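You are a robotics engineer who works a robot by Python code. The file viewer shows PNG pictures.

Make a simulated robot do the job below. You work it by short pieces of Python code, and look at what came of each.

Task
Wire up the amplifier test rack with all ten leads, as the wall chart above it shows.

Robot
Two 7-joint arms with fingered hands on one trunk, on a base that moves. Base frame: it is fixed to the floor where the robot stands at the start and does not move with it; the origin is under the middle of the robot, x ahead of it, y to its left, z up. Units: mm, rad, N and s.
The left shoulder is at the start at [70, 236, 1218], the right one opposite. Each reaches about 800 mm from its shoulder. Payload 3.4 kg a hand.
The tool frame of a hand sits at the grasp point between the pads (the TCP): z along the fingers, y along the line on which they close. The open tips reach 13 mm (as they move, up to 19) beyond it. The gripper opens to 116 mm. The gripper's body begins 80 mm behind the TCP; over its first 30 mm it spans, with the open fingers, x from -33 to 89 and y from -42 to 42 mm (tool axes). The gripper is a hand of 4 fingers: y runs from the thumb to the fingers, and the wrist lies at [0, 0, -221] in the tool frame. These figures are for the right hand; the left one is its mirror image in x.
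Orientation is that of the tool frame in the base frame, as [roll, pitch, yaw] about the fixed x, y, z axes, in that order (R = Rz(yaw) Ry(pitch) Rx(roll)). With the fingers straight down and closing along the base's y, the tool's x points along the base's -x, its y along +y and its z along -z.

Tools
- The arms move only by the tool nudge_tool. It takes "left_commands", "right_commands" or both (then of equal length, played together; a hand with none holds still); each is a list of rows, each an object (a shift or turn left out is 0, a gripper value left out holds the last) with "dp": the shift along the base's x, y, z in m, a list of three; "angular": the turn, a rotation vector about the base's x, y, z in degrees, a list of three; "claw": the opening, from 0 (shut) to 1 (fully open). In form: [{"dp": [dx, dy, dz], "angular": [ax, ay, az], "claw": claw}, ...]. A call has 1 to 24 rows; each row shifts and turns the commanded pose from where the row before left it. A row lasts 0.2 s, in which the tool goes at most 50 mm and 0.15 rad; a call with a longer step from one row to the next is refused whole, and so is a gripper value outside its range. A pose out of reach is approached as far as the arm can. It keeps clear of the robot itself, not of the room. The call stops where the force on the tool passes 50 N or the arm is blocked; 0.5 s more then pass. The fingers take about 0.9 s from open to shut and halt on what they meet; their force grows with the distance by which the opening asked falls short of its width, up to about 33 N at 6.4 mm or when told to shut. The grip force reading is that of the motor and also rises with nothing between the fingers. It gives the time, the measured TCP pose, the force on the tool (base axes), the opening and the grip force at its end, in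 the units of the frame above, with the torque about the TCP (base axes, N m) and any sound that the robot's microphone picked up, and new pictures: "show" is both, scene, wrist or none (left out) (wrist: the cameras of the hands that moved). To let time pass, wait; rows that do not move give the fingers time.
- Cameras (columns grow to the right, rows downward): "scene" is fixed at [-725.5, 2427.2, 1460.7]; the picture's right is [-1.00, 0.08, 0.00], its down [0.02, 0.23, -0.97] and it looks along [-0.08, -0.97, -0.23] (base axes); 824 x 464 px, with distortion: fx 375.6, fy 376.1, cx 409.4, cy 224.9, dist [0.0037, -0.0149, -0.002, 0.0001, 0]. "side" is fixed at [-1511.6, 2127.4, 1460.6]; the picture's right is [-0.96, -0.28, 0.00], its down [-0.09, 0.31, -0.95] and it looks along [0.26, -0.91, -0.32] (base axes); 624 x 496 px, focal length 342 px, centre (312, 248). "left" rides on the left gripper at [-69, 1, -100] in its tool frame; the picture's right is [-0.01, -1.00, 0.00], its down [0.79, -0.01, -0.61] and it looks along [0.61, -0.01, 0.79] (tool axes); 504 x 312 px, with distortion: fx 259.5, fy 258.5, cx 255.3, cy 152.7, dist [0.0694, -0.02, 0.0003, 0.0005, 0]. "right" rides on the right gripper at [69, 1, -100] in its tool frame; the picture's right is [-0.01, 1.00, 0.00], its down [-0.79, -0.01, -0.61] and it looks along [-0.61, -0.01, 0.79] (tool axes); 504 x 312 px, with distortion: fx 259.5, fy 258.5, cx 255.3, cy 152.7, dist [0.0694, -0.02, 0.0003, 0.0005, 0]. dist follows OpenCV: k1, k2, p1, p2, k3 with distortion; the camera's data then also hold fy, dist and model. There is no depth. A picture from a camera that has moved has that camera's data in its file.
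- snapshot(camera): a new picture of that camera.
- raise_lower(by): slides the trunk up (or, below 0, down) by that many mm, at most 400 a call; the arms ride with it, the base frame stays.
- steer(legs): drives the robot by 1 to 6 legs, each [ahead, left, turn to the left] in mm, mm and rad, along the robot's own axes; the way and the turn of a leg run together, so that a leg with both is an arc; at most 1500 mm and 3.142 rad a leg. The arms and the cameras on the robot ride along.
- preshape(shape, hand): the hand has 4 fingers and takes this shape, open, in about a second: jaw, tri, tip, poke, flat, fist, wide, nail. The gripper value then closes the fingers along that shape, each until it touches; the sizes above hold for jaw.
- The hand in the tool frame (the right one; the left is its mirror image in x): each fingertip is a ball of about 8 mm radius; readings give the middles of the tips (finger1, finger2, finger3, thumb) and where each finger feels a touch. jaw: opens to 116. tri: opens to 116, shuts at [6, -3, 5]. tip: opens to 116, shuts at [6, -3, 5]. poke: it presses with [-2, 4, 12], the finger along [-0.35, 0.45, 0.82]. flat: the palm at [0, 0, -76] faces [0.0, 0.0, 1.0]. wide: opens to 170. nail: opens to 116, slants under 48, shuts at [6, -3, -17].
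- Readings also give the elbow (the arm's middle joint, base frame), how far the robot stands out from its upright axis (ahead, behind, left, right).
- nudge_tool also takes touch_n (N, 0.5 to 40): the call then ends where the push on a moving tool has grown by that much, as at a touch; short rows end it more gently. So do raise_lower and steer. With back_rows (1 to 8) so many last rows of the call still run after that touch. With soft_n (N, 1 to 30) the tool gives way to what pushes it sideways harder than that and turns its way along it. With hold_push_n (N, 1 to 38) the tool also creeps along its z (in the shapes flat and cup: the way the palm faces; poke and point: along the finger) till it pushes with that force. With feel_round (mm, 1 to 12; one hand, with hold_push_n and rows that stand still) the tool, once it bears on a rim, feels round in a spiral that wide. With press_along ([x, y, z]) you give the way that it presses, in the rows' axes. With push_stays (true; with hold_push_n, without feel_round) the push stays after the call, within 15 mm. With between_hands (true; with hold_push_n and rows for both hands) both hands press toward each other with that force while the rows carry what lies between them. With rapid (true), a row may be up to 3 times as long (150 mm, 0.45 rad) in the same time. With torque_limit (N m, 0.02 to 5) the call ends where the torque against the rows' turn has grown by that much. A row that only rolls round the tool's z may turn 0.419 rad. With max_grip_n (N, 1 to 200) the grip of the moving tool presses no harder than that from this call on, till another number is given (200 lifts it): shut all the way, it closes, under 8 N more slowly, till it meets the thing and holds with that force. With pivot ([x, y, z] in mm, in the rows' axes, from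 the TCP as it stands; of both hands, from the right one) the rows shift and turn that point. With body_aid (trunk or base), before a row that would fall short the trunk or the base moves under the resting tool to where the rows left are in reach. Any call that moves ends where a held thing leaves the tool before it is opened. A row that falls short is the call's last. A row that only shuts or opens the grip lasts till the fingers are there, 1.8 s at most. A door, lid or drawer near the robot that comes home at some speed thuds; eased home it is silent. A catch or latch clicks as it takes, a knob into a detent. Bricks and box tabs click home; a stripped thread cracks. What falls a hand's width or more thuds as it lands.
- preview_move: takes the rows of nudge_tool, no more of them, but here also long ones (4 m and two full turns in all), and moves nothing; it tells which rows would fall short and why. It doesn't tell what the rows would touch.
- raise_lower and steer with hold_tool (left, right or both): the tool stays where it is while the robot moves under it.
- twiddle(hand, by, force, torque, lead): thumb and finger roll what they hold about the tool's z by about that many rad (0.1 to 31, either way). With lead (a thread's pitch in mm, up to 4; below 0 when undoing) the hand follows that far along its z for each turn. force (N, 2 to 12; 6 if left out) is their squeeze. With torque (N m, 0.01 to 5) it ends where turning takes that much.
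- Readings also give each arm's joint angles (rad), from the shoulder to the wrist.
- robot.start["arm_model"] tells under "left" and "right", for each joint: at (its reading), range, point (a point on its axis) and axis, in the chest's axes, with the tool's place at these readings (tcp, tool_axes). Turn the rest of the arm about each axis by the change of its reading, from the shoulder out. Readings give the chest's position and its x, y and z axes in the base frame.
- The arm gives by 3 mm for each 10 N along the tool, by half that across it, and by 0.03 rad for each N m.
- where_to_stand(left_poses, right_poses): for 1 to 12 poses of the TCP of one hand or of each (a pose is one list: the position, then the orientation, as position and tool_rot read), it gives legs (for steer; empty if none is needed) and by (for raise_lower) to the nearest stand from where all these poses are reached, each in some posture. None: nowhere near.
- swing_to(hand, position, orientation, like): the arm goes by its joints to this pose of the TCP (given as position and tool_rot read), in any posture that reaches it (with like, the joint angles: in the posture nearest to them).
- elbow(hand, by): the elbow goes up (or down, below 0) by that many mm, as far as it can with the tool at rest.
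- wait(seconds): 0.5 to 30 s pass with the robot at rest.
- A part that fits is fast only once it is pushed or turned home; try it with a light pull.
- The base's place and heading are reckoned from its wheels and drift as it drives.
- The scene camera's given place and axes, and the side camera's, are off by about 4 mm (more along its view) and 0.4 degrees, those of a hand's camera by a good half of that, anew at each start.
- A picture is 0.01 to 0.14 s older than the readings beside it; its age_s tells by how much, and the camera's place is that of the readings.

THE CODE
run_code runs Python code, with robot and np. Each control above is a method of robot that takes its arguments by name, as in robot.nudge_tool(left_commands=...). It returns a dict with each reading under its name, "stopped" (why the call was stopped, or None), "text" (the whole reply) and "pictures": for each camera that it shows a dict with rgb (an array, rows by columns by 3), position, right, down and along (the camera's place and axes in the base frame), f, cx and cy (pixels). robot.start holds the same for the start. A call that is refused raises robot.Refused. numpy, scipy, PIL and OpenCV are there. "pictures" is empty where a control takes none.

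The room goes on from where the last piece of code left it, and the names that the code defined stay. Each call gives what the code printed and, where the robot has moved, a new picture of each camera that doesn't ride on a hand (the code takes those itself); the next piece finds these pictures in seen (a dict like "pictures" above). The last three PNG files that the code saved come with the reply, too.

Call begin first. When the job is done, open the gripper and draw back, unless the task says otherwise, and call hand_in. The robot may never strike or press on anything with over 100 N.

Request:
begin()

```text
The code runs in /workdir/runs/start0.
time_s: 0.0
left_position: [515.9, 15.4, 1071.3]
left_tool_rot: [-3.141, 0.001, 3.141]
left_wrist_force: [0.1, 0.5, -0.3]
left_torque: [0.02, 0.0, 0.0]
left_width: 115.9
left_grip_force: 0.0
left_shape: jaw
left_fingertips: [[-18.8, 66.1, 5.2], [18.5, 66.4, 5.1], [18.4, -66.9, 5.1], [-18.9, -66.4, 3.7]]
left_joint angles: [1.581, 0.195, -1.342, 1.265, -1.632, 1.792, -0.506]
left_elbow: [344.9, 260.2, 1227.5]
right_position: [349.7, -322.4, 1081.1]
right_tool_rot: [3.14, -0.001, -3.14]
right_wrist_force: [-0.5, 0.7, -0.2]
right_torque: [0.01, -0.01, -0.04]
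right_width: 115.9
right_grip_force: 0.0
right_shape: jaw
right_fingertips: [[18.6, 65.5, 5.3], [-19.7, 65.9, 4.3], [-19.2, -66.3, 4.9], [18.9, -66.5, 5.5]]
right_joint angles: [0.014, 1.845, 0.199, 2.253, 1.915, -1.557, -0.864]
right_elbow: [94.3, -498.4, 1298.4]
trunk travel left (down, up): [-725.0, 215.0]
robot x, y, heading: [-0.3, 3.6, 0.003]
stands out: [611.0, 263.0, 330.0, 573.0]
chest position: [2.4, -1.4, 1218.5]
chest axes: [[1.0, 0.0, -0.0025], [0.0, 1.0, 0.0013], [0.0025, -0.0013, 1.0]]
at 0 s; pictures: scene, side
```

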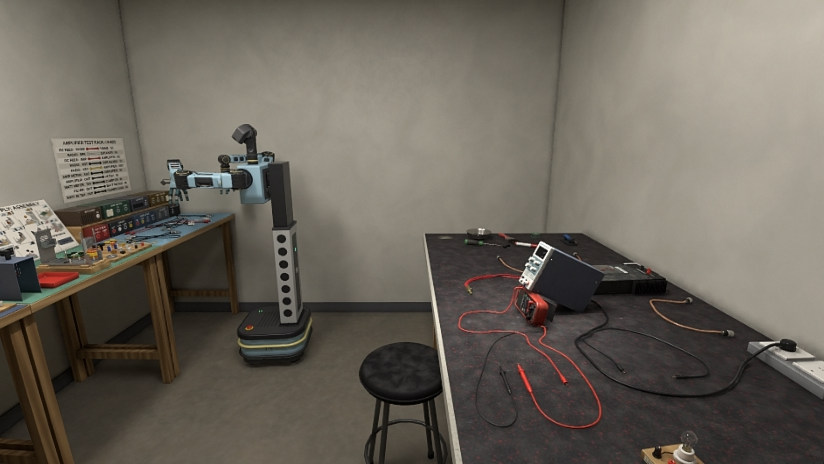

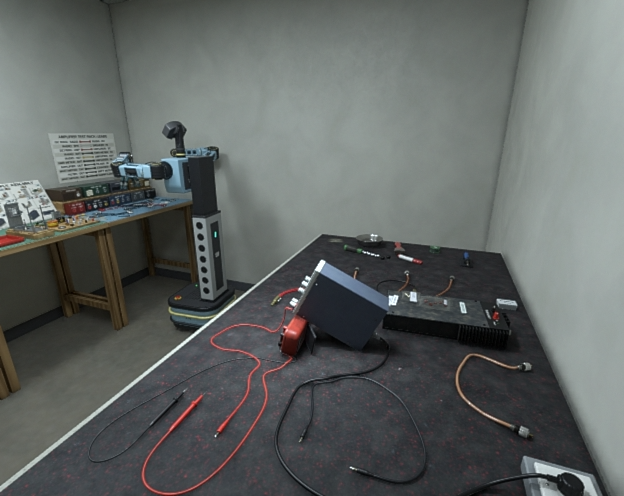

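```python
from PIL import Image
import cv2
print(robot.start.keys())
print(robot.start['arm_model'])
def save(p,name,s=2):
    im=Image.fromarray(p['rgb'])
    im=im.resize((im.width*s,im.height*s),Image.LANCZOS); im.save(name)
for c in ['left','right']:
    r=robot.snapshot(camera=c)
    p=r['pictures'][c]
    print({k:v for k,v in p.items() if k!='rgb'})
    save(p,c+'.png')
im=Image.fromarray(robot.start['pictures']['scene']['rgb']).crop((0,110,300,310)).resize((1200,800),Image.LANCZOS); im.save('sc.png')
```

```text
dict_keys(['stopped', 'text', 'time_s', 'left_position', 'left_tool_rot', 'left_wrist_force', 'left_torque', 'left_width', 'left_grip_force', 'left_shape', 'left_fingertips', 'left_joint angles', 'left_elbow', 'right_position', 'right_tool_rot', 'right_wrist_force', 'right_torque', 'right_width', 'right_grip_force', 'right_shape', 'right_fingertips', 'right_joint angles', 'right_elbow', 'trunk travel left (down, up)', 'robot x, y, heading', 'stands out', 'chest position', 'chest axes', 'pictures', 'arm_model'])
{'left': {'at': [1.58197, 0.19495, -1.34268, 1.26501, -1.63188, 1.79245, -0.50632], 'range': [[-1.15192, 2.96706], [-0.40143, 2.56563], [-2.56563, 2.56563], [0.03491, 2.51327], [-2.86234, 2.86234], [-2.00713, 2.00713], [-3.00197, 3.00197]], 'point': [[66.9, 170.7, 0.0], [66.9, 237.6, 0.0], [147.4, 253.5, 1.0], [340.5, 263.2, 10.2], [411.6, 193.9, 30.2], [509.1, 18.0, 76.3], [509.3, 17.9, 21.3]], 'axis': [[0.0, -1.0, 0.0013], [-0.0137, 0.0013, 0.9999], [-0.981, -0.1937, -0.0132], [0.0571, -0.223, -0.9731], [-0.4723, 0.8527, -0.2232], [0.8745, 0.4851, 0.0029], [-0.0042, 0.0016, 1.0]], 'slides': [False, False, False, False, False, False, False], 'tcp': [510.0, 17.6, -145.1], 'tool_axes': [[-1.0, 0.0, -0.0042], [0.0, 1.0, -0.0016], [0.0042, -0.0016, -1.0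]]}, 'right': {'at': [0.01344, 1.84394, 0.19914, 2.25357, 1.91515, -1.55683, -0.86376], 'range': [[-1.15192, 2.96706], [-0.40143, 2.56563], [-2.56563, 2.56563], [0.03491, 2.51327], [-2.86234, 2.86234], [-2.00713, 2.00713], [-3.00197, 3.00197]], 'point': [[66.9, -167.6, 0.5], [66.9, -234.5, 0.6], [66.6, -313.5, 22.8], [93.8, -496.3, 80.6], [185.2, -453.7, 89.3], [342.2, -319.7, 87.0], [342.4, -319.8, 32.0]], 'axis': [[0.0, -1.0, 0.0013], [-0.9999, 0.0, -0.0159], [-0.0043, -0.9626, 0.271], [-0.2129, 0.2657, 0.9403], [0.7607, 0.649, -0.0111], [0.649, -0.7608, 0.0029], [0.0041, -0.0004, -1.0]], 'slides': [False, False, False, False, False, False, False], 'tcp': [343.1, -319.8, -134.5], 'tool_axes': [[-1.0, 0.0007, -0.0041], [0.0007, 1.0, -0.0004], [0.0041, -0.0004, -1.0]]}}
{'position': array([ 583.9,   15.7, 1170.7]), 'right': array([ 0.0082, -1.    , -0.0017]), 'down': array([-0.7948, -0.0075,  0.6068]), 'along': array([-0.6068, -0.0035, -0.7949]), 'f': 259.5, 'cx': 255.3, 'cy': 152.7, 'fy': 258.5, 'dist': array([ 0.0694, -0.02  ,  0.0003,  0.0005,  0.    ]), 'model': 'radial', 'age_s': 0.043}
{'position': array([ 279.6, -321.2, 1181.6]), 'right': array([0.0106, 1.    , 0.0021]), 'down': array([ 0.7949, -0.0098,  0.6067]), 'along': array([ 0.6066, -0.0048, -0.795 ]), 'f': 259.5, 'cx': 255.3, 'cy': 152.7, 'fy': 258.5, 'dist': array([ 0.0694, -0.02  ,  0.0003,  0.0005,  0.    ]), 'model': 'radial', 'age_s': 0.037}
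at 0 s; pictures: left.png, right.png, sc.png
```

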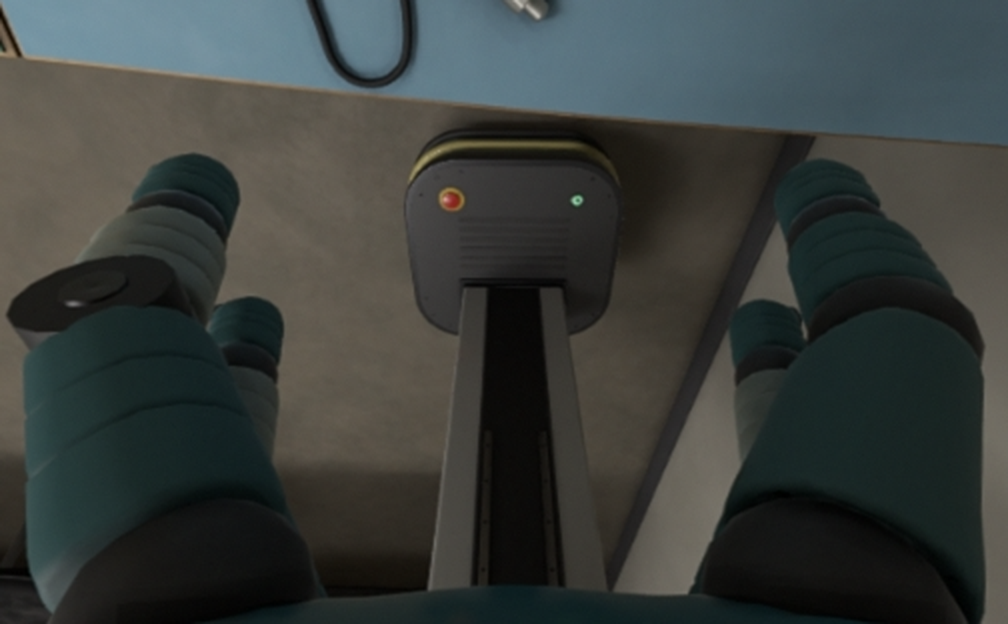

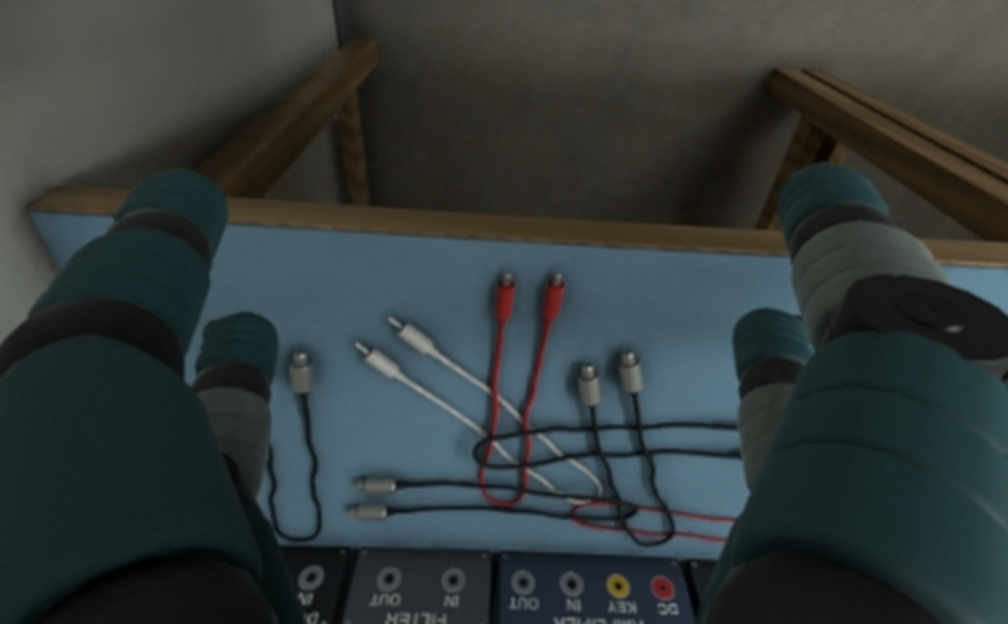

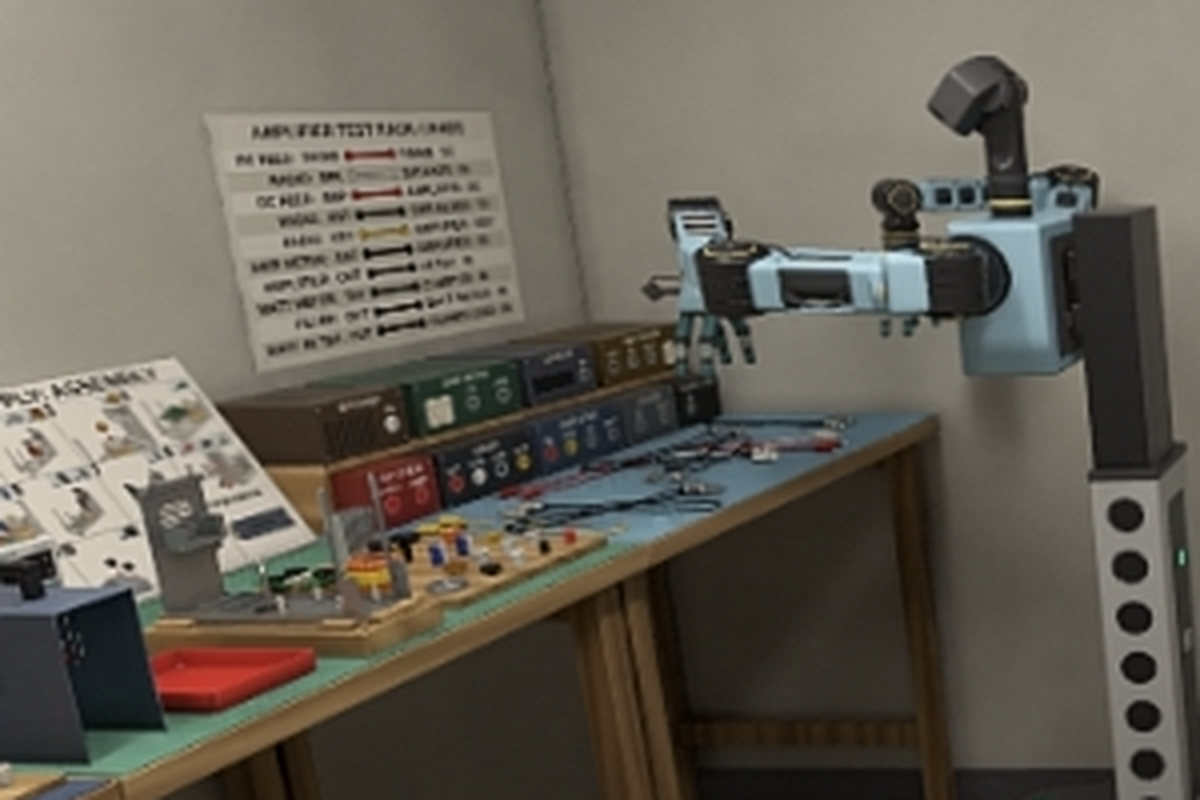

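```python
from scipy.spatial.transform import Rotation as Ro
import pickle, time
S={'r':robot.start}
def upd(r):
    S['r']=r; return r
def pos(h): return np.array(S['r'][h+'_position'],float)
def rot(h): return Ro.from_euler('xyz',S['r'][h+'_tool_rot']).as_matrix()
def brief(r=None,h=None):
    r=r or S['r']
    for hh in ([h] if h else ['left','right']):
        print(hh,'p',np.round(r[hh+'_position'],1),'rpy',np.round(r[hh+'_tool_rot'],3),'F',r[hh+'_wrist_force'],'T',r[hh+'_torque'],'w',r[hh+'_width'],'g',r[hh+'_grip_force'],'q',np.round(r[hh+'_joint angles'],2))
    print('t',r['time_s'],'stopped',r['stopped'])
def mkrows(p0,R0,p1,R1,step=45,astep=0.14,claw=None,nmin=1):
    dp=np.array(p1,float)-p0; rv=Ro.from_matrix(R1@R0.T).as_rotvec()
    n=int(max(nmin,np.ceil(np.linalg.norm(dp)/step),np.ceil(np.linalg.norm(rv)/astep)))
    rows=[]
    for i in range(n):
        d={'dp':list(dp/n/1000),'angular':list(np.degrees(rv/n))}
        if claw is not None: d['claw']=claw
        rows.append(d)
    return rows
def go(h,p=None,R=None,step=45,astep=0.14,claw=None,**kw):
    p0,R0=pos(h),rot(h)
    p=p0 if p is None else p; R=R0 if R is None else R
    rows=mkrows(p0,R0,p,R,step,astep,claw)
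    for i in range(0,len(rows),24):
        r=upd(robot.nudge_tool(**{h+'_commands':rows[i:i+24]},**kw))
        if r['stopped']: print('STOPPED',r['stopped']); break
    return r
def prev(h,p=None,R=None):
    p0,R0=pos(h),rot(h)
    p=p0 if p is None else p; R=R0 if R is None else R
    rows=mkrows(p0,R0,p,R,step=100,astep=0.3)
    r=robot.preview_move(**{h+'_commands':rows}); print(r['text']); return r
PICS={}
def snap(c,name=None,s=2,flip=False):
    r=robot.snapshot(camera=c); p=r['pictures'][c]
    if name:
        PICS[name]=p
        im=Image.fromarray(p['rgb'])
        if flip: im=im.rotate(180)
        im.resize((im.width*s,im.height*s),Image.LANCZOS).save(name+'.png')
    return p
def Rx(a): return Ro.from_euler('x',a,degrees=True).as_matrix()
def Ry(a): return Ro.from_euler('y',a,degrees=True).as_matrix()
def Rz(a): return Ro.from_euler('z',a,degrees=True).as_matrix()
RD=np.diag([-1.,1,-1])
prev('right',[450,-250,1150],Ry(-50)@RD)
prev('right',[450,-250,1150],Ry(-30)@RD)
prev('left',[450,100,1100],Rz(-179)@RD)
prev('left',[450,100,1100],Rz(179)@RD)
```

```text
right hand would fall short: row 3 (row 3: joint 4 at its end (1 is at the shoulder); short by 22.0 mm and 0.157 rad; the last pose is in reach with the trunk moved by -50.0 mm; with body_aid the robot looks for a place from which the rows are in reach)
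right fingertips at the last pose, as now bent (base frame): [[439.0, -183.0, 1133.0], [463.0, -183.0, 1162.0], [463.0, -315.0, 1162.0], [439.0, -315.0, 1133.0]]
every row is in reach
right fingertips at the last pose, as now bent (base frame): [[434.0, -183.0, 1137.0], [467.0, -183.0, 1156.0], [466.0, -315.0, 1156.0], [433.0, -315.0, 1137.0]]
left hand would fall short: row 10, 11 (row 10: joint 7 at its end (1 is at the shoulder); short by 7.0 mm and 0.209 rad; another posture of the arm reaches the last pose; with body_aid the robot looks for a place from which the rows are in reach)
left fingertips at the last pose, as now bent (base frame): [[430.0, 34.0, 1095.0], [468.0, 35.0, 1095.0], [466.0, 167.0, 1095.0], [428.0, 166.0, 1095.0]]
every row is in reach
left fingertips at the last pose, as now bent (base frame): [[428.0, 35.0, 1095.0], [466.0, 34.0, 1095.0], [468.0, 166.0, 1095.0], [430.0, 167.0, 1095.0]]
at 0 s; pictures: scene, side
```

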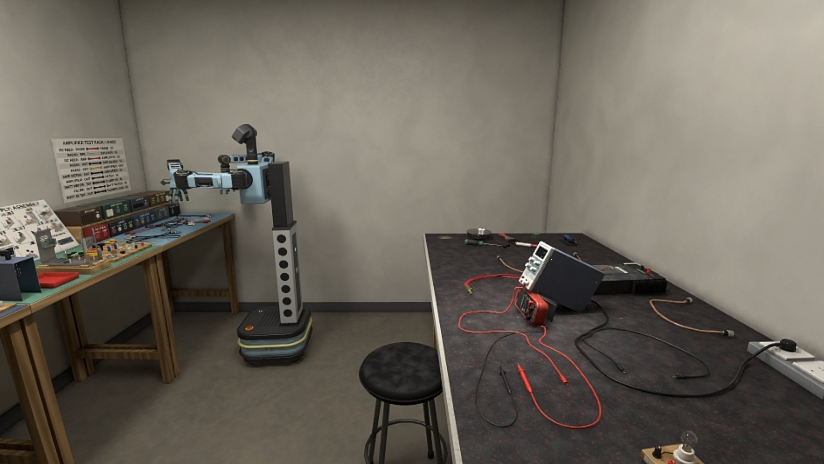

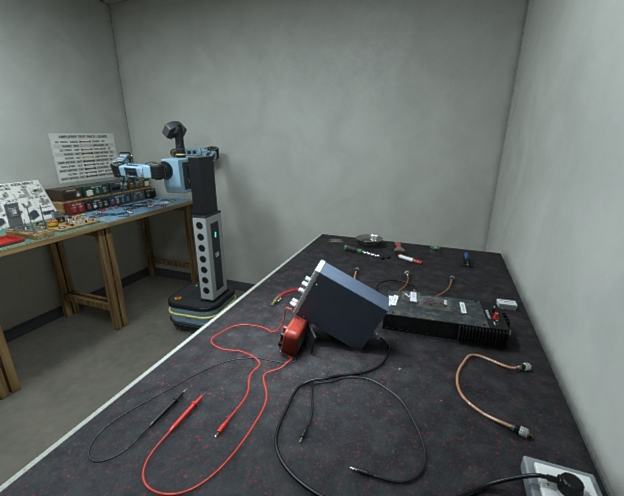

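```python
go('left',[480,150,1120],Rz(90)@RD)
go('left',[480,150,1120],Rz(180)@RD)
go('right',[520,-220,1150],Ry(-40)@RD)
brief()
snap('left','L1',flip=True); snap('right','R1',flip=True)
```

```text
left p [ 480.2  153.6 1119.8] rpy [-3.141e+00 -1.000e-03  1.000e-03] F [-0.5, -0.1, -0.4] T [-0.01, 0.03, 0.02] w 115.9 g 0.1 q [ 1.77  0.68 -1.45  1.66 -1.4   1.8   2.57]
right p [ 518.3 -218.9 1152.8] rpy [3.14  0.697 3.137] F [0.1, -0.7, -0.3] T [0.04, 0.01, 0.01] w 115.9 g 0.1 q [-0.35  2.33  0.56  2.17  1.54 -0.88 -0.38]
t 8.6 stopped None
at 9 s; pictures: scene, side, L1.png, R1.png
```

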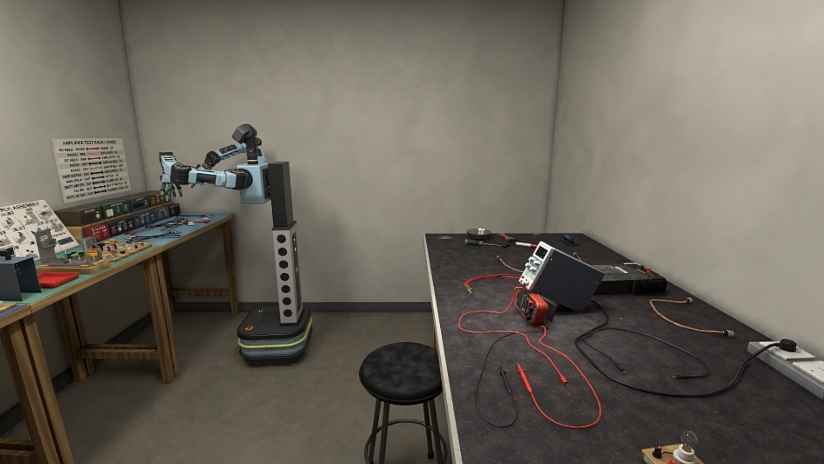

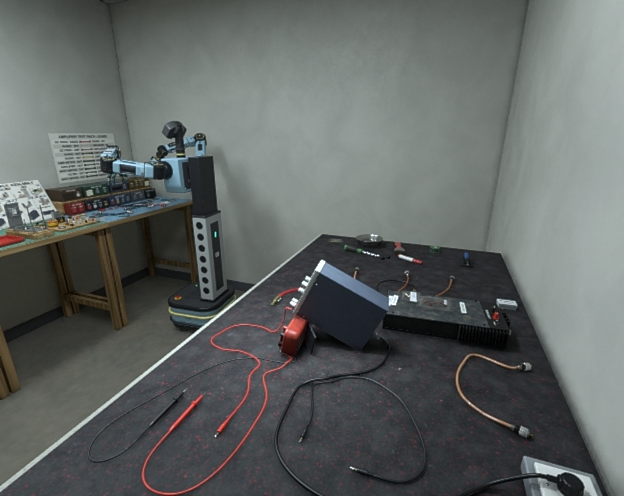

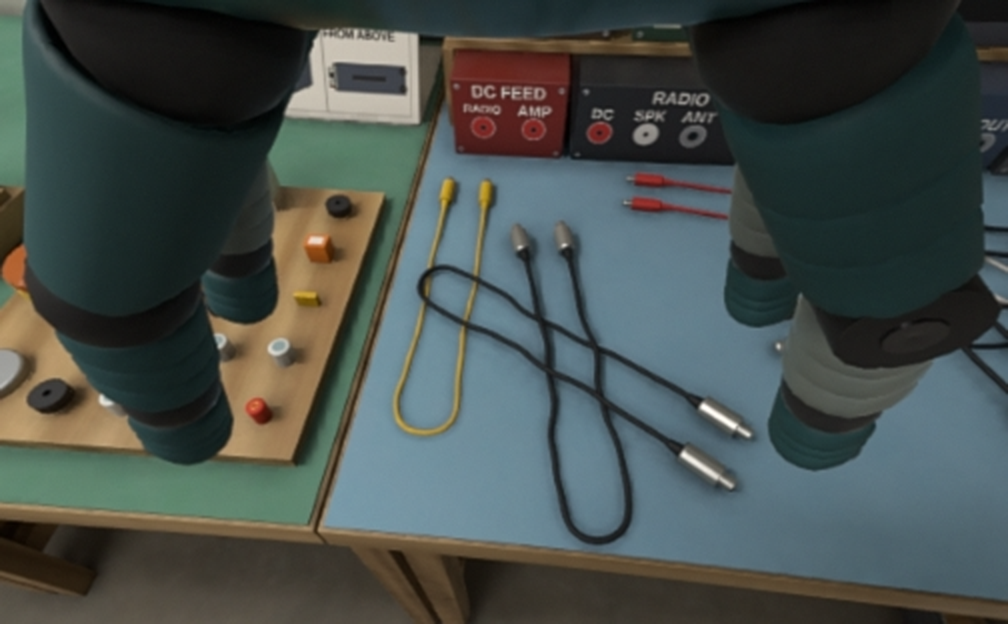

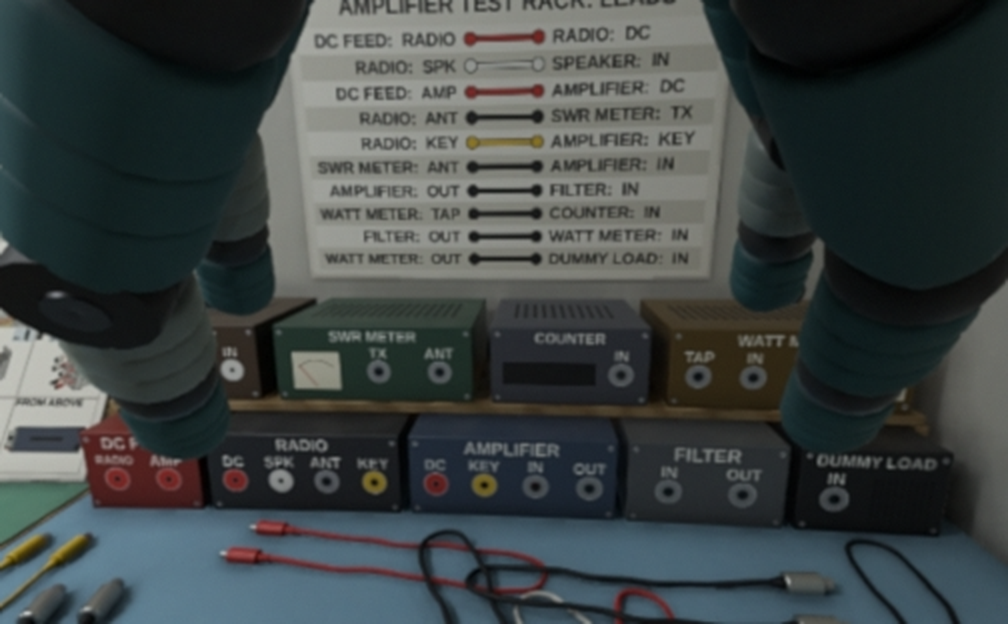

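```python
def Kd(p):
    K=np.array([[p['f'],0,p['cx']],[0,p.get('fy',p['f']),p['cy']],[0,0,1]]); return K,np.array(p.get('dist',np.zeros(5)),float)
def camR(p):
    M=np.array([p['right'],p['down'],p['along']],float)
    U,_,Vt=np.linalg.svd(M); return U@Vt
def ray(p,uv):
    K,d=Kd(p); x=cv2.undistortPointsIter(np.array([[uv]],float),K,d,None,None,(3,50,1e-9))[0,0]
    v=camR(p).T@np.array([x[0],x[1],1]); return np.array(p['position'],float),v/np.linalg.norm(v)
def proj(p,X):
    X=np.atleast_2d(np.array(X,float)); K,d=Kd(p)
    c=(X-p['position'])@camR(p).T
    x=c[:,0]/c[:,2]; y=c[:,1]/c[:,2]; r2=x*x+y*y
    k=1+d[0]*r2+d[1]*r2*r2+d[4]*r2**3
    xd=x*k+2*d[2]*x*y+d[3]*(r2+2*x*x); yd=y*k+d[2]*(r2+2*y*y)+2*d[3]*x*y
    uv=np.stack([K[0,0]*xd+K[0,2],K[1,1]*yd+K[1,2]],1)
    uv[(c[:,2]<=1)|(r2>2.2)]=-1e4
    return uv
def fl(u,v,s=2):  # flipped, scaled picture px -> raw px
    return (503-((u+0.5)/s-0.5),311-((v+0.5)/s-0.5))
def tri(obs):
    A=np.zeros((3,3));b=np.zeros(3)
    rs=[ray(p,uv) for p,uv in obs]
    for o,v in rs:
        M=np.eye(3)-np.outer(v,v);A+=M;b+=M@o
    X=np.linalg.solve(A,b)
    return X,[round(float(np.linalg.norm(np.cross(X-o,v))),2) for o,v in rs]
def onz(p,uv,z):
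    o,v=ray(p,uv); return o+v*(z-o[2])/v[2]
L1,R1=PICS['L1'],PICS['R1']
for a,b in [((483,127),(117,478)),((534,129),(168,479)),((599,132),(235,480)),((646,134),(280,481)),((693,136),(326,482)),((627,180),(250,526)),((624,203),(221,554)),((456,153),(92,505)),((564,157),(204,507))]:
    print(tri([(L1,fl(*a)),(R1,fl(*b))]))
upd(robot.preshape(shape='wide',hand='left')); upd(robot.preshape(shape='wide',hand='right'))
go('right',[480,-300,1130],RD)
snap('right','R2',flip=True); snap('left','L2',flip=True)
brief()
```

```text
(array([910.39585981, 171.59277087, 902.34490949]), [0.07, 0.07])
(array([905.27935999, 117.75689756, 902.98781786]), [0.47, 0.47])
(array([902.35609574,  49.62076709, 901.38961419]), [0.51, 0.51])
(array([896.81111104,   1.86306542, 902.25013957]), [0.7, 0.7])
(array([893.55350376, -45.67108385, 901.69587055]), [0.72, 0.72])
(array([862.57192226,  19.6809568 , 872.83513206]), [0.99, 0.99])
(array([825.07163914,  27.867673  , 872.26273653]), [0.06, 0.06])
(array([911.61403645, 202.26215911, 870.54366337]), [1.03, 1.03])
(array([900.98381159,  83.1504308 , 872.1908092 ]), [0.26, 0.26])
left p [ 480.1  153.4 1119.9] rpy [-3.139e+00 -1.000e-03  1.000e-03] F [-0.1, -0.3, 0.3] T [0.0, 0.04, 0.02] w 169.0 g 0.1 q [ 1.77  0.69 -1.45  1.66 -1.4   1.8   2.58]
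right p [ 478.  -300.8 1128.6] rpy [-3.139e+00 -2.000e-03  3.141e+00] F [-0.6, 0.3, -0.1] T [0.0, -0.01, -0.01] w 168.7 g 0.0 q [-0.57  2.34  0.62  1.66  2.19 -1.43 -1.08]
t 12.9 stopped None
at 13 s; pictures: scene, side, R2.png, L2.png
```

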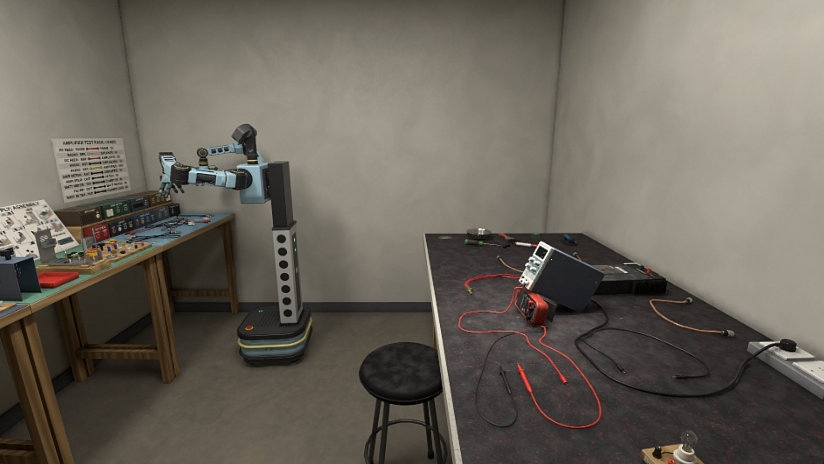

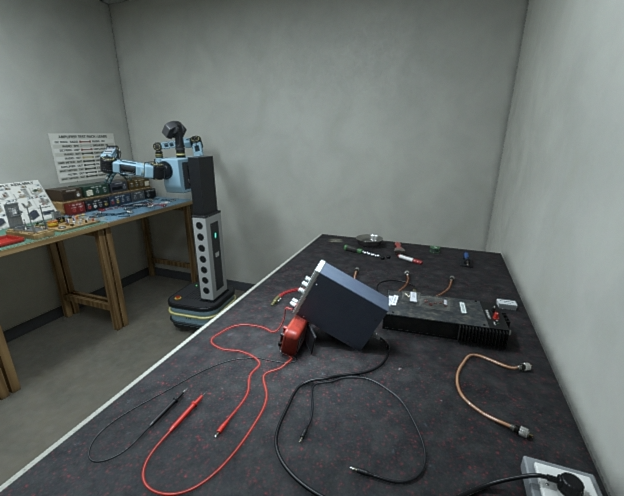

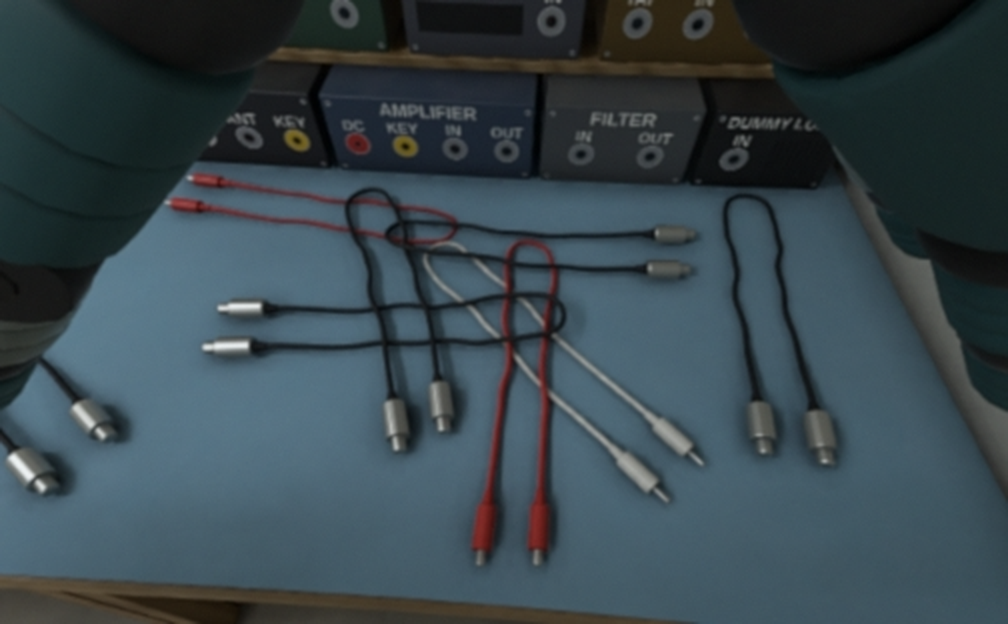

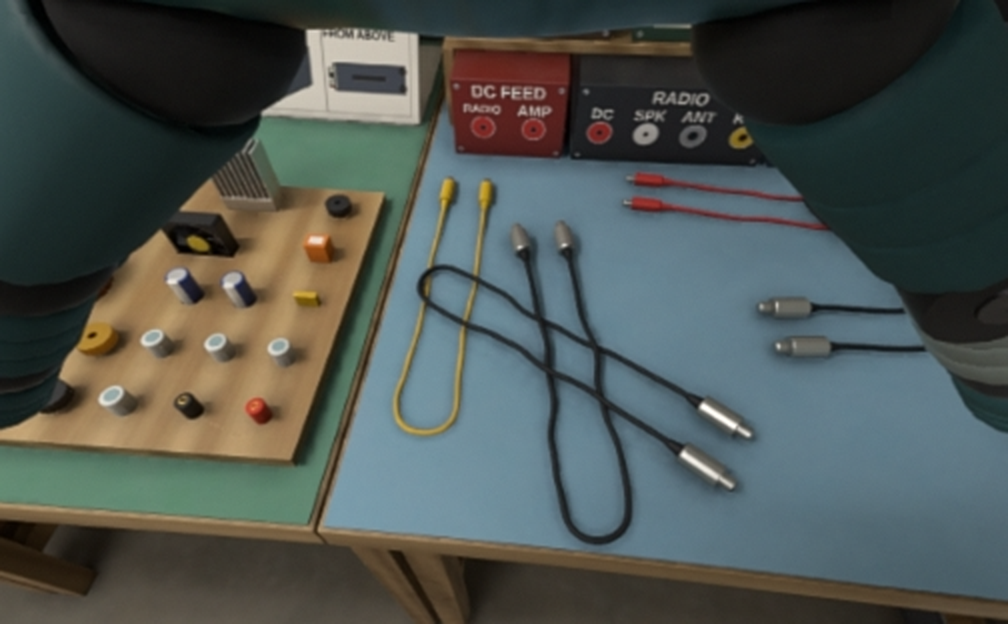

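```python
from PIL import ImageDraw
ZT=868.
def ortho(p,z,xr=(430,950),yr=(280,-700),s=1.5):
    H=int((xr[1]-xr[0])*s);W=int((yr[0]-yr[1])*s)
    xs=xr[1]-(np.arange(H)+.5)/s; ys=yr[0]-(np.arange(W)+.5)/s
    X,Y=np.meshgrid(xs,ys,indexing='ij')
    uv=proj(p,np.stack([X.ravel(),Y.ravel(),np.full(X.size,z)],1)).astype(np.float32).reshape(H,W,2)
    return cv2.remap(p['rgb'],uv[...,0],uv[...,1],cv2.INTER_CUBIC)
def grid(a,xr,yr,s,step=50):
    im=Image.fromarray(a);d=ImageDraw.Draw(im)
    for x in range(int(np.ceil(xr[0]/step)*step),int(xr[1]),step):
        v=(xr[1]-x)*s; d.text((2,v-5),str(x),fill=(255,255,0))
        for y in range(int(np.ceil(yr[1]/step)*step),int(yr[0]),step):
            u=(yr[0]-y)*s; d.line([u-3,v,u+3,v],fill=(255,255,0)); d.line([u,v-3,u,v+3],fill=(255,255,0))
    for y in range(int(np.ceil(yr[1]/step)*step),int(yr[0]),step):
        d.text(((yr[0]-y)*s-10,2),str(y),fill=(255,255,0))
    return im
a=ortho(PICS['L2'],ZT+5);b=ortho(PICS['R2'],ZT+5)
k=int((280+85)*1.5); a[:,k:]=b[:,k:]
grid(a,(430,950),(280,-700),1.5).save('o.png')
for sh in ['tri','tip','nail']:
    r=upd(robot.preshape(shape=sh,hand='right'))
    print(sh,r['right_fingertips'],r['right_width'])
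    for c in [0.4,0.15,0.0]:
        r=upd(robot.nudge_tool(right_commands=[{'claw':c}]))
        print(c,r['right_fingertips'],r['right_width'],r['right_grip_force'])
        if c==0.15: snap('right','sh_'+sh,flip=True,s=1)
ims=[Image.open('sh_'+s+'.png') for s in ['tri','tip','nail']]
W=Image.new('RGB',(504*3,312))
for i,m in enumerate(ims): W.paste(m,(504*i,0))
W.save('shapes.png'); Image.open('o.png').save('o2.png')
```

```text
tri [[18.4, 66.3, 4.2], [-18.9, 67.3, 3.9], [-19.2, -67.4, 4.4], [18.6, -65.2, 3.2]] 115.5
0.4 [[18.2, 31.4, 4.4], [-19.0, 30.8, 4.6], [-18.6, -31.6, 5.3], [19.4, -30.5, 4.7]] 44.9 0.0
0.15 [[19.0, 14.8, 4.0], [-19.0, 15.0, 4.2], [-19.3, -15.4, 4.0], [18.9, -15.4, 5.1]] 17.5 0.0
0.0 [[18.5, 5.6, 5.2], [-19.3, 5.1, 3.6], [-18.7, -5.3, 4.1], [18.3, -3.7, 3.2]] 0.2 32.4
tip [[19.3, 55.5, 8.3], [-19.1, 61.1, 6.3], [-18.2, -62.2, 6.0], [19.2, -60.0, 6.5]] 114.8
0.4 [[19.8, 30.3, 4.9], [-18.7, 31.1, 4.8], [-19.5, -30.2, 5.1], [18.5, -31.1, 4.4]] 45.0 0.0
0.15 [[19.2, 17.8, 4.0], [-19.1, 15.2, 4.1], [-19.2, -16.9, 3.6], [19.2, -16.3, 4.6]] 18.0 0.0
0.0 [[19.4, 5.9, 4.1], [-19.1, 6.0, 4.4], [-19.2, -4.1, 3.8], [19.6, -3.6, 3.5]] 0.0 32.6
nail [[18.5, 58.6, 7.3], [-18.4, 62.1, 6.0], [-18.6, -56.5, 8.5], [18.7, -63.9, 6.4]] 115.5
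0.4 [[18.4, 26.0, -15.2], [-19.7, 25.8, -15.7], [-18.6, -25.8, -14.6], [18.9, -27.4, -14.9]] 44.1 0.0
0.15 [[19.0, 16.2, -17.7], [-19.2, 16.6, -18.1], [-19.3, -16.2, -18.1], [18.0, -17.2, -17.1]] 17.1 0.0
0.0 [[18.6, 5.2, -18.4], [-19.4, 5.4, -18.7], [-18.6, -3.4, -19.0], [18.5, -3.3, -19.3]] 0.0 33.0
at 30 s; pictures: scene, side, sh_nail.png, shapes.png, o2.png
```

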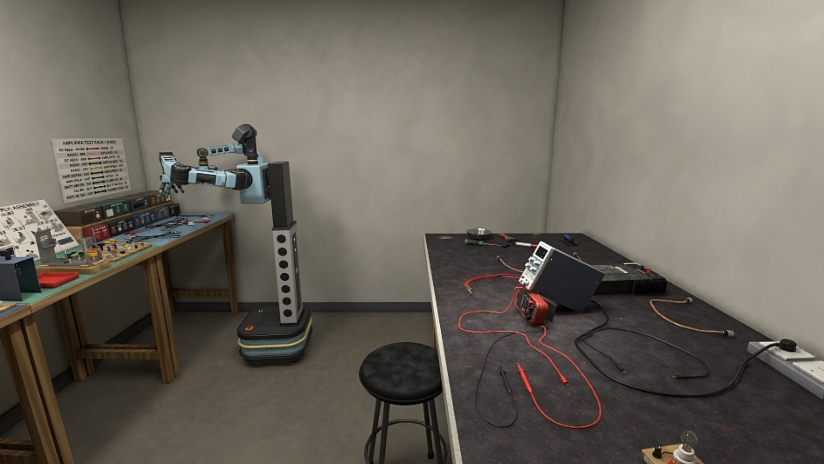

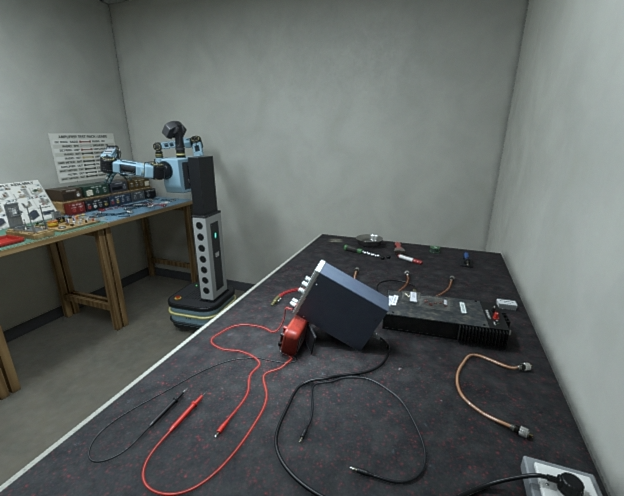

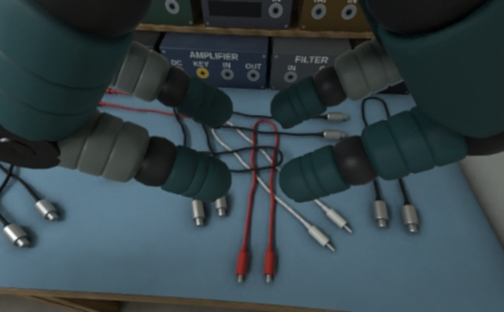

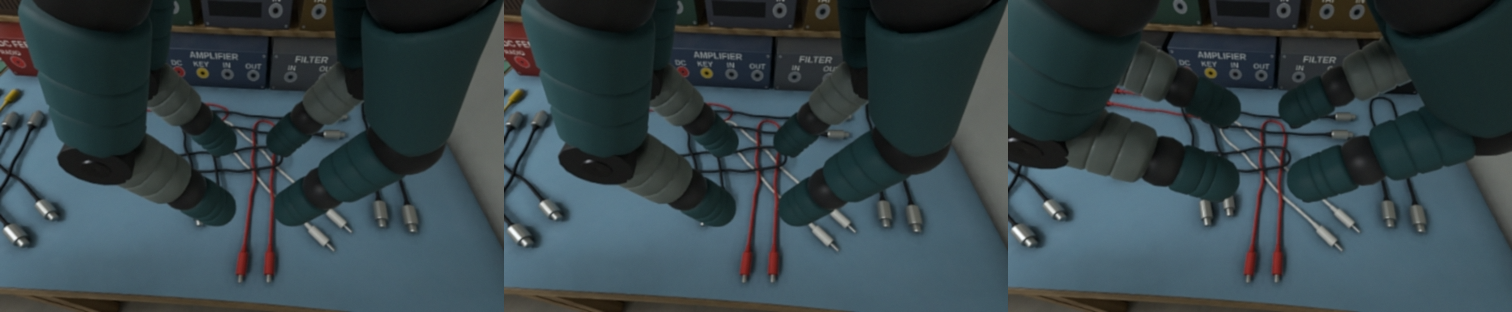

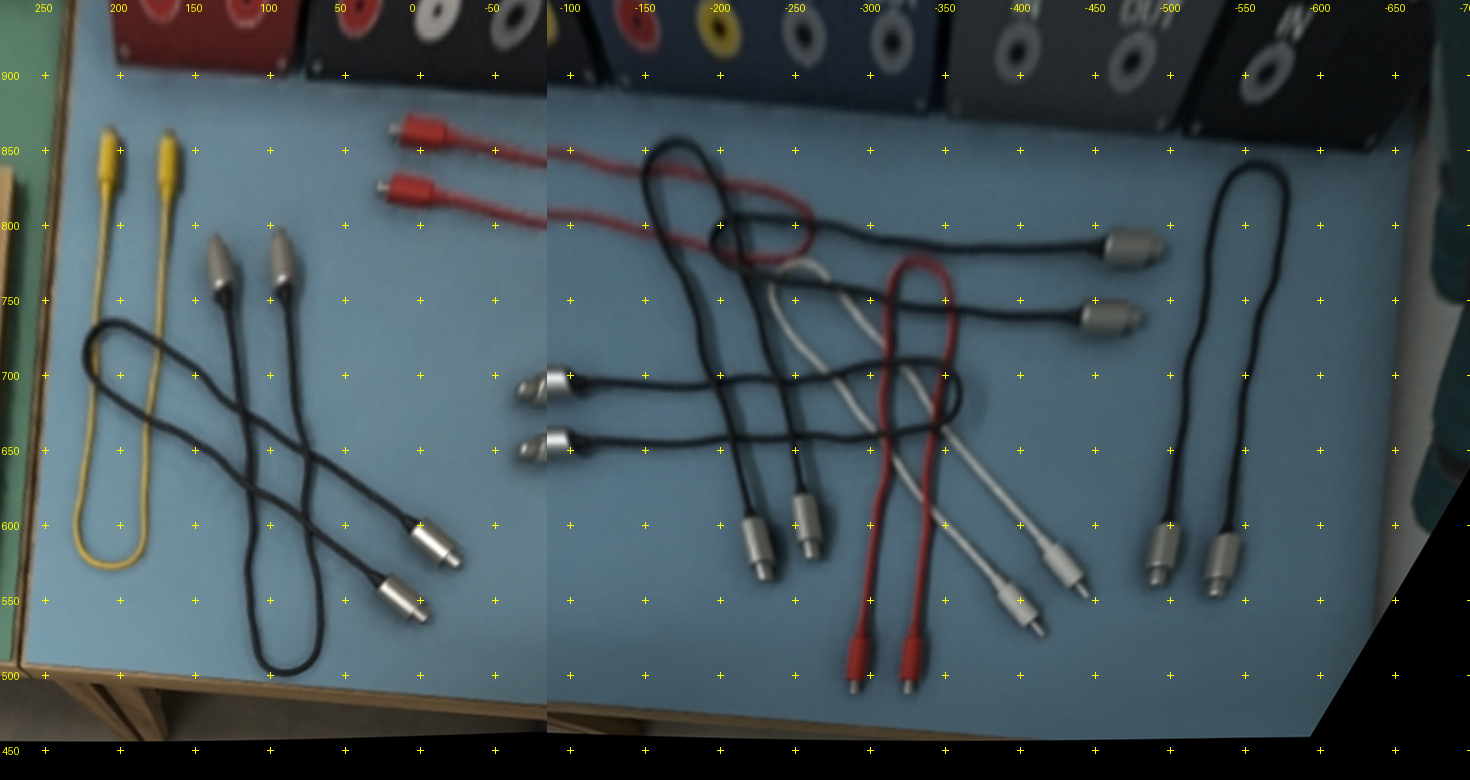

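```python
upd(robot.preshape(shape='wide',hand='right'))
sc=seen['scene']
for uv in [(330,311),(420,311),(236,313),(168,382),(176,379),(80,380),(20,418)]:
    print(uv,np.round(onz(sc,uv,0)))
R0=robot.start
R2=PICS['R2']
for nm,a,b in [('SWRANT',(344,12),(439,372)),('CNT',(551,21),(621,375)),('TAP',(637,23),(698,376)),('WIN',(698,24),(753,378)),('ADC',(357,144),(436,484)),('AOUT',(506,151),(589,488)),('DL',(733,159),(834,499)),('ampTL',(324,104),(414,451)),('ampTR',(531,113),(614,453))]:
    print(nm,tri([(R2,fl(*a)),(R1,fl(*b))]))
print(S['r']['text'])
Image.fromarray(sc['rgb']).crop((120,100,420,400)).resize((1200,1200),Image.LANCZOS).save('sc.png')
```

```text
(330, 311) [-291. -613.    0.]
(420, 311) [-1067.  -549.     0.]
(236, 313) [ 505. -639.    0.]
(168, 382) [583. 294.   0.]
(176, 379) [549. 267.   0.]
(80, 380) [1140.  242.    0.]
(20, 418) [1221.  580.    0.]
SWRANT (array([ 967.17282028, -155.82533393,  995.36114819]), [2.09, 2.09])
CNT (array([ 940.80575578, -356.89431395,  998.8208389 ]), [2.1, 2.1])
TAP (array([ 933.35544914, -437.02023599,  999.44590362]), [1.8, 1.8])
WIN (array([ 932.89853459, -494.50227216,  997.30224261]), [2.07, 2.07])
ADC (array([ 895.28554166, -156.93423985,  897.42315397]), [2.33, 2.33])
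AOUT (array([ 883.73672377, -314.33818638,  897.33290616]), [1.88, 1.88])
DL (array([ 862.24994912, -544.66695696,  899.02748848]), [1.95, 1.95])
ampTL (array([ 899.65042371, -133.86244593,  936.04419544]), [5.48, 5.48])
ampTR (array([ 892.09265439, -339.69323483,  933.26866646]), [3.55, 3.55])
time_s: 30.5
left_position: [480.2, 153.5, 1119.8]
left_tool_rot: [-3.139, -0.001, 0.001]
left_wrist_force: [0.2, -0.8, -0.3]
left_torque: [0.02, -0.02, -0.02]
left_width: 169.0
left_grip_force: 0.1
left_shape: wide
left_fingertips: [[-18.6, 93.5, -12.9], [19.1, 94.1, -13.7], [18.9, -93.9, -13.4], [-18.7, -93.6, -12.6]]
left_joint angles: [1.77, 0.686, -1.452, 1.66, -1.396, 1.796, 2.576]
left_elbow: [296.0, 386.1, 1267.4]
right_position: [478.0, -300.9, 1128.5]
right_tool_rot: [-3.139, -0.002, 3.141]
right_wrist_force: [0.1, 0.9, 0.5]
right_torque: [0.01, -0.01, -0.01]
right_width: 168.6
right_grip_force: 0.2
right_shape: wide
right_fingertips: [[19.5, 89.7, -9.3], [-19.5, 91.3, -10.2], [-18.7, -89.5, -8.5], [19.1, -88.7, -9.3]]
right_joint angles: [-0.567, 2.337, 0.621, 1.662, 2.189, -1.433, -1.08]
right_elbow: [197.8, -421.9, 1380.5]
trunk travel left (down, up): [-725.0, 215.0]
robot x, y, heading: [-0.3, 3.6, 0.003]
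stands out: [529.0, 263.0, 454.0, 499.0]
chest position: [3.7, 0.5, 1218.6]
chest axes: [[1.0, 0.0, -0.0029], [0.0, 1.0, 0.0004], [0.0029, -0.0004, 1.0]]
at 31 s; pictures: scene, side, sc.png
```

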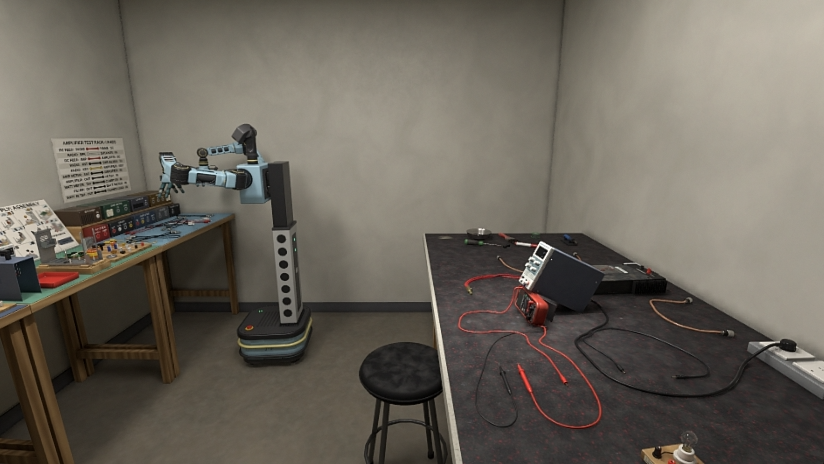

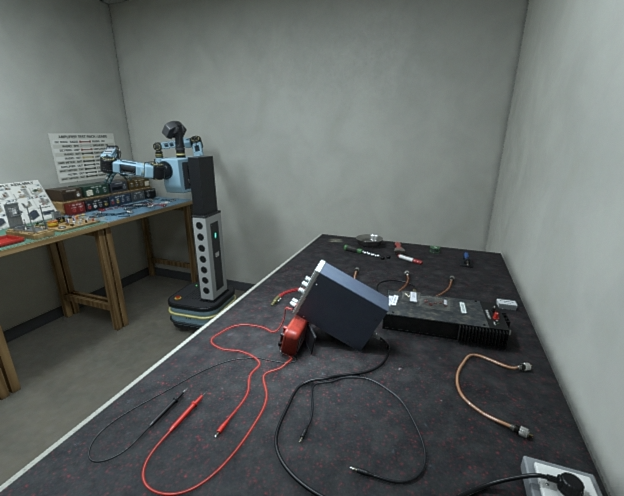

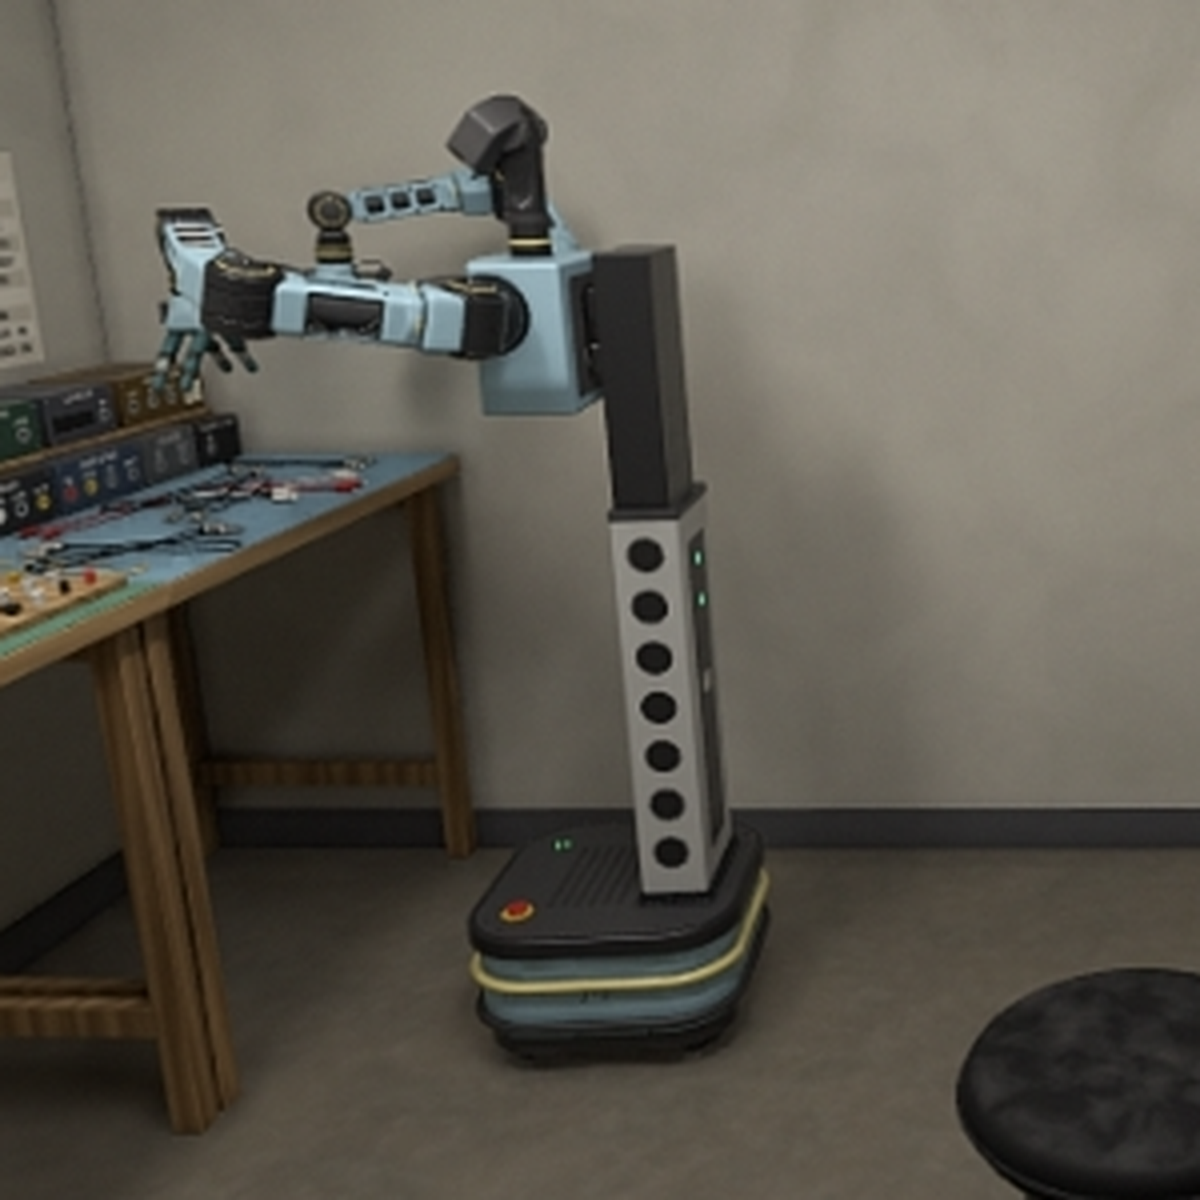

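```python
TH=-0.080
EU=np.array([np.cos(TH),np.sin(TH),0]); EV=np.array([-np.sin(TH),np.cos(TH),0]); EZ=np.array([0,0,1.])
RT=np.stack([EU,EV,EZ],1)
def W(u,v,z): return RT@np.array([u,v,z],float)
def T(p): return RT.T@np.array(p,float)
def drive(u,v,th=None,**kw):
    x,y,h=S['r']['robot x, y, heading']; th=TH if th is None else th
    d=W(u,v,0)[:2]-[x,y]
    legs=[]
    if abs(th-h)>0.01: legs.append([0,0,th-h]); h=th
    legs.append([float(d[0]*np.cos(h)+d[1]*np.sin(h)),float(-d[0]*np.sin(h)+d[1]*np.cos(h)),0])
    r=upd(robot.steer(legs=legs,**kw)); b=r['robot x, y, heading']
    print('base',np.round(T([b[0],b[1],0])[:2],1),b[2],r['stopped'],r['stands out']); return r
def st(h=None):
    r=S['r']
    for hh in ([h] if h else ['left','right']):
        print(hh,'T',np.round(T(pos(hh)),1),'elb',np.round(T(r[hh+'_elbow'])),'F',np.round(T(r[hh+'_wrist_force']),1),'w',r[hh+'_width'],'g',r[hh+'_grip_force'],'q',np.round(r[hh+'_joint angles'],2))
    print('t',r['time_s'],'stop',r['stopped'],'chest z',r['chest position'][2])
drive(230,-60)
st()
snap('right','R3',flip=True); snap('left','L3',flip=True)
```

```text
base [230.9 -65.3] -0.077 None [529.0, 263.0, 454.0, 499.0]
left T [ 711.3   87.6 1119. ] elb [ 527.  320. 1266.] F [ 0.4 -0.7 -0.1] w 169.0 g 0.1 q [ 1.77  0.68 -1.45  1.66 -1.39  1.8   2.57]
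right T [ 709.6 -366.8 1128.9] elb [ 430. -490. 1377.] F [-0.4  0.5 -0.4] w 169.9 g 0.1 q [-0.57  2.34  0.62  1.66  2.19 -1.43 -1.08]
t 33.7 stop None chest z 1220.6
at 34 s; pictures: scene, side, R3.png, L3.png
```

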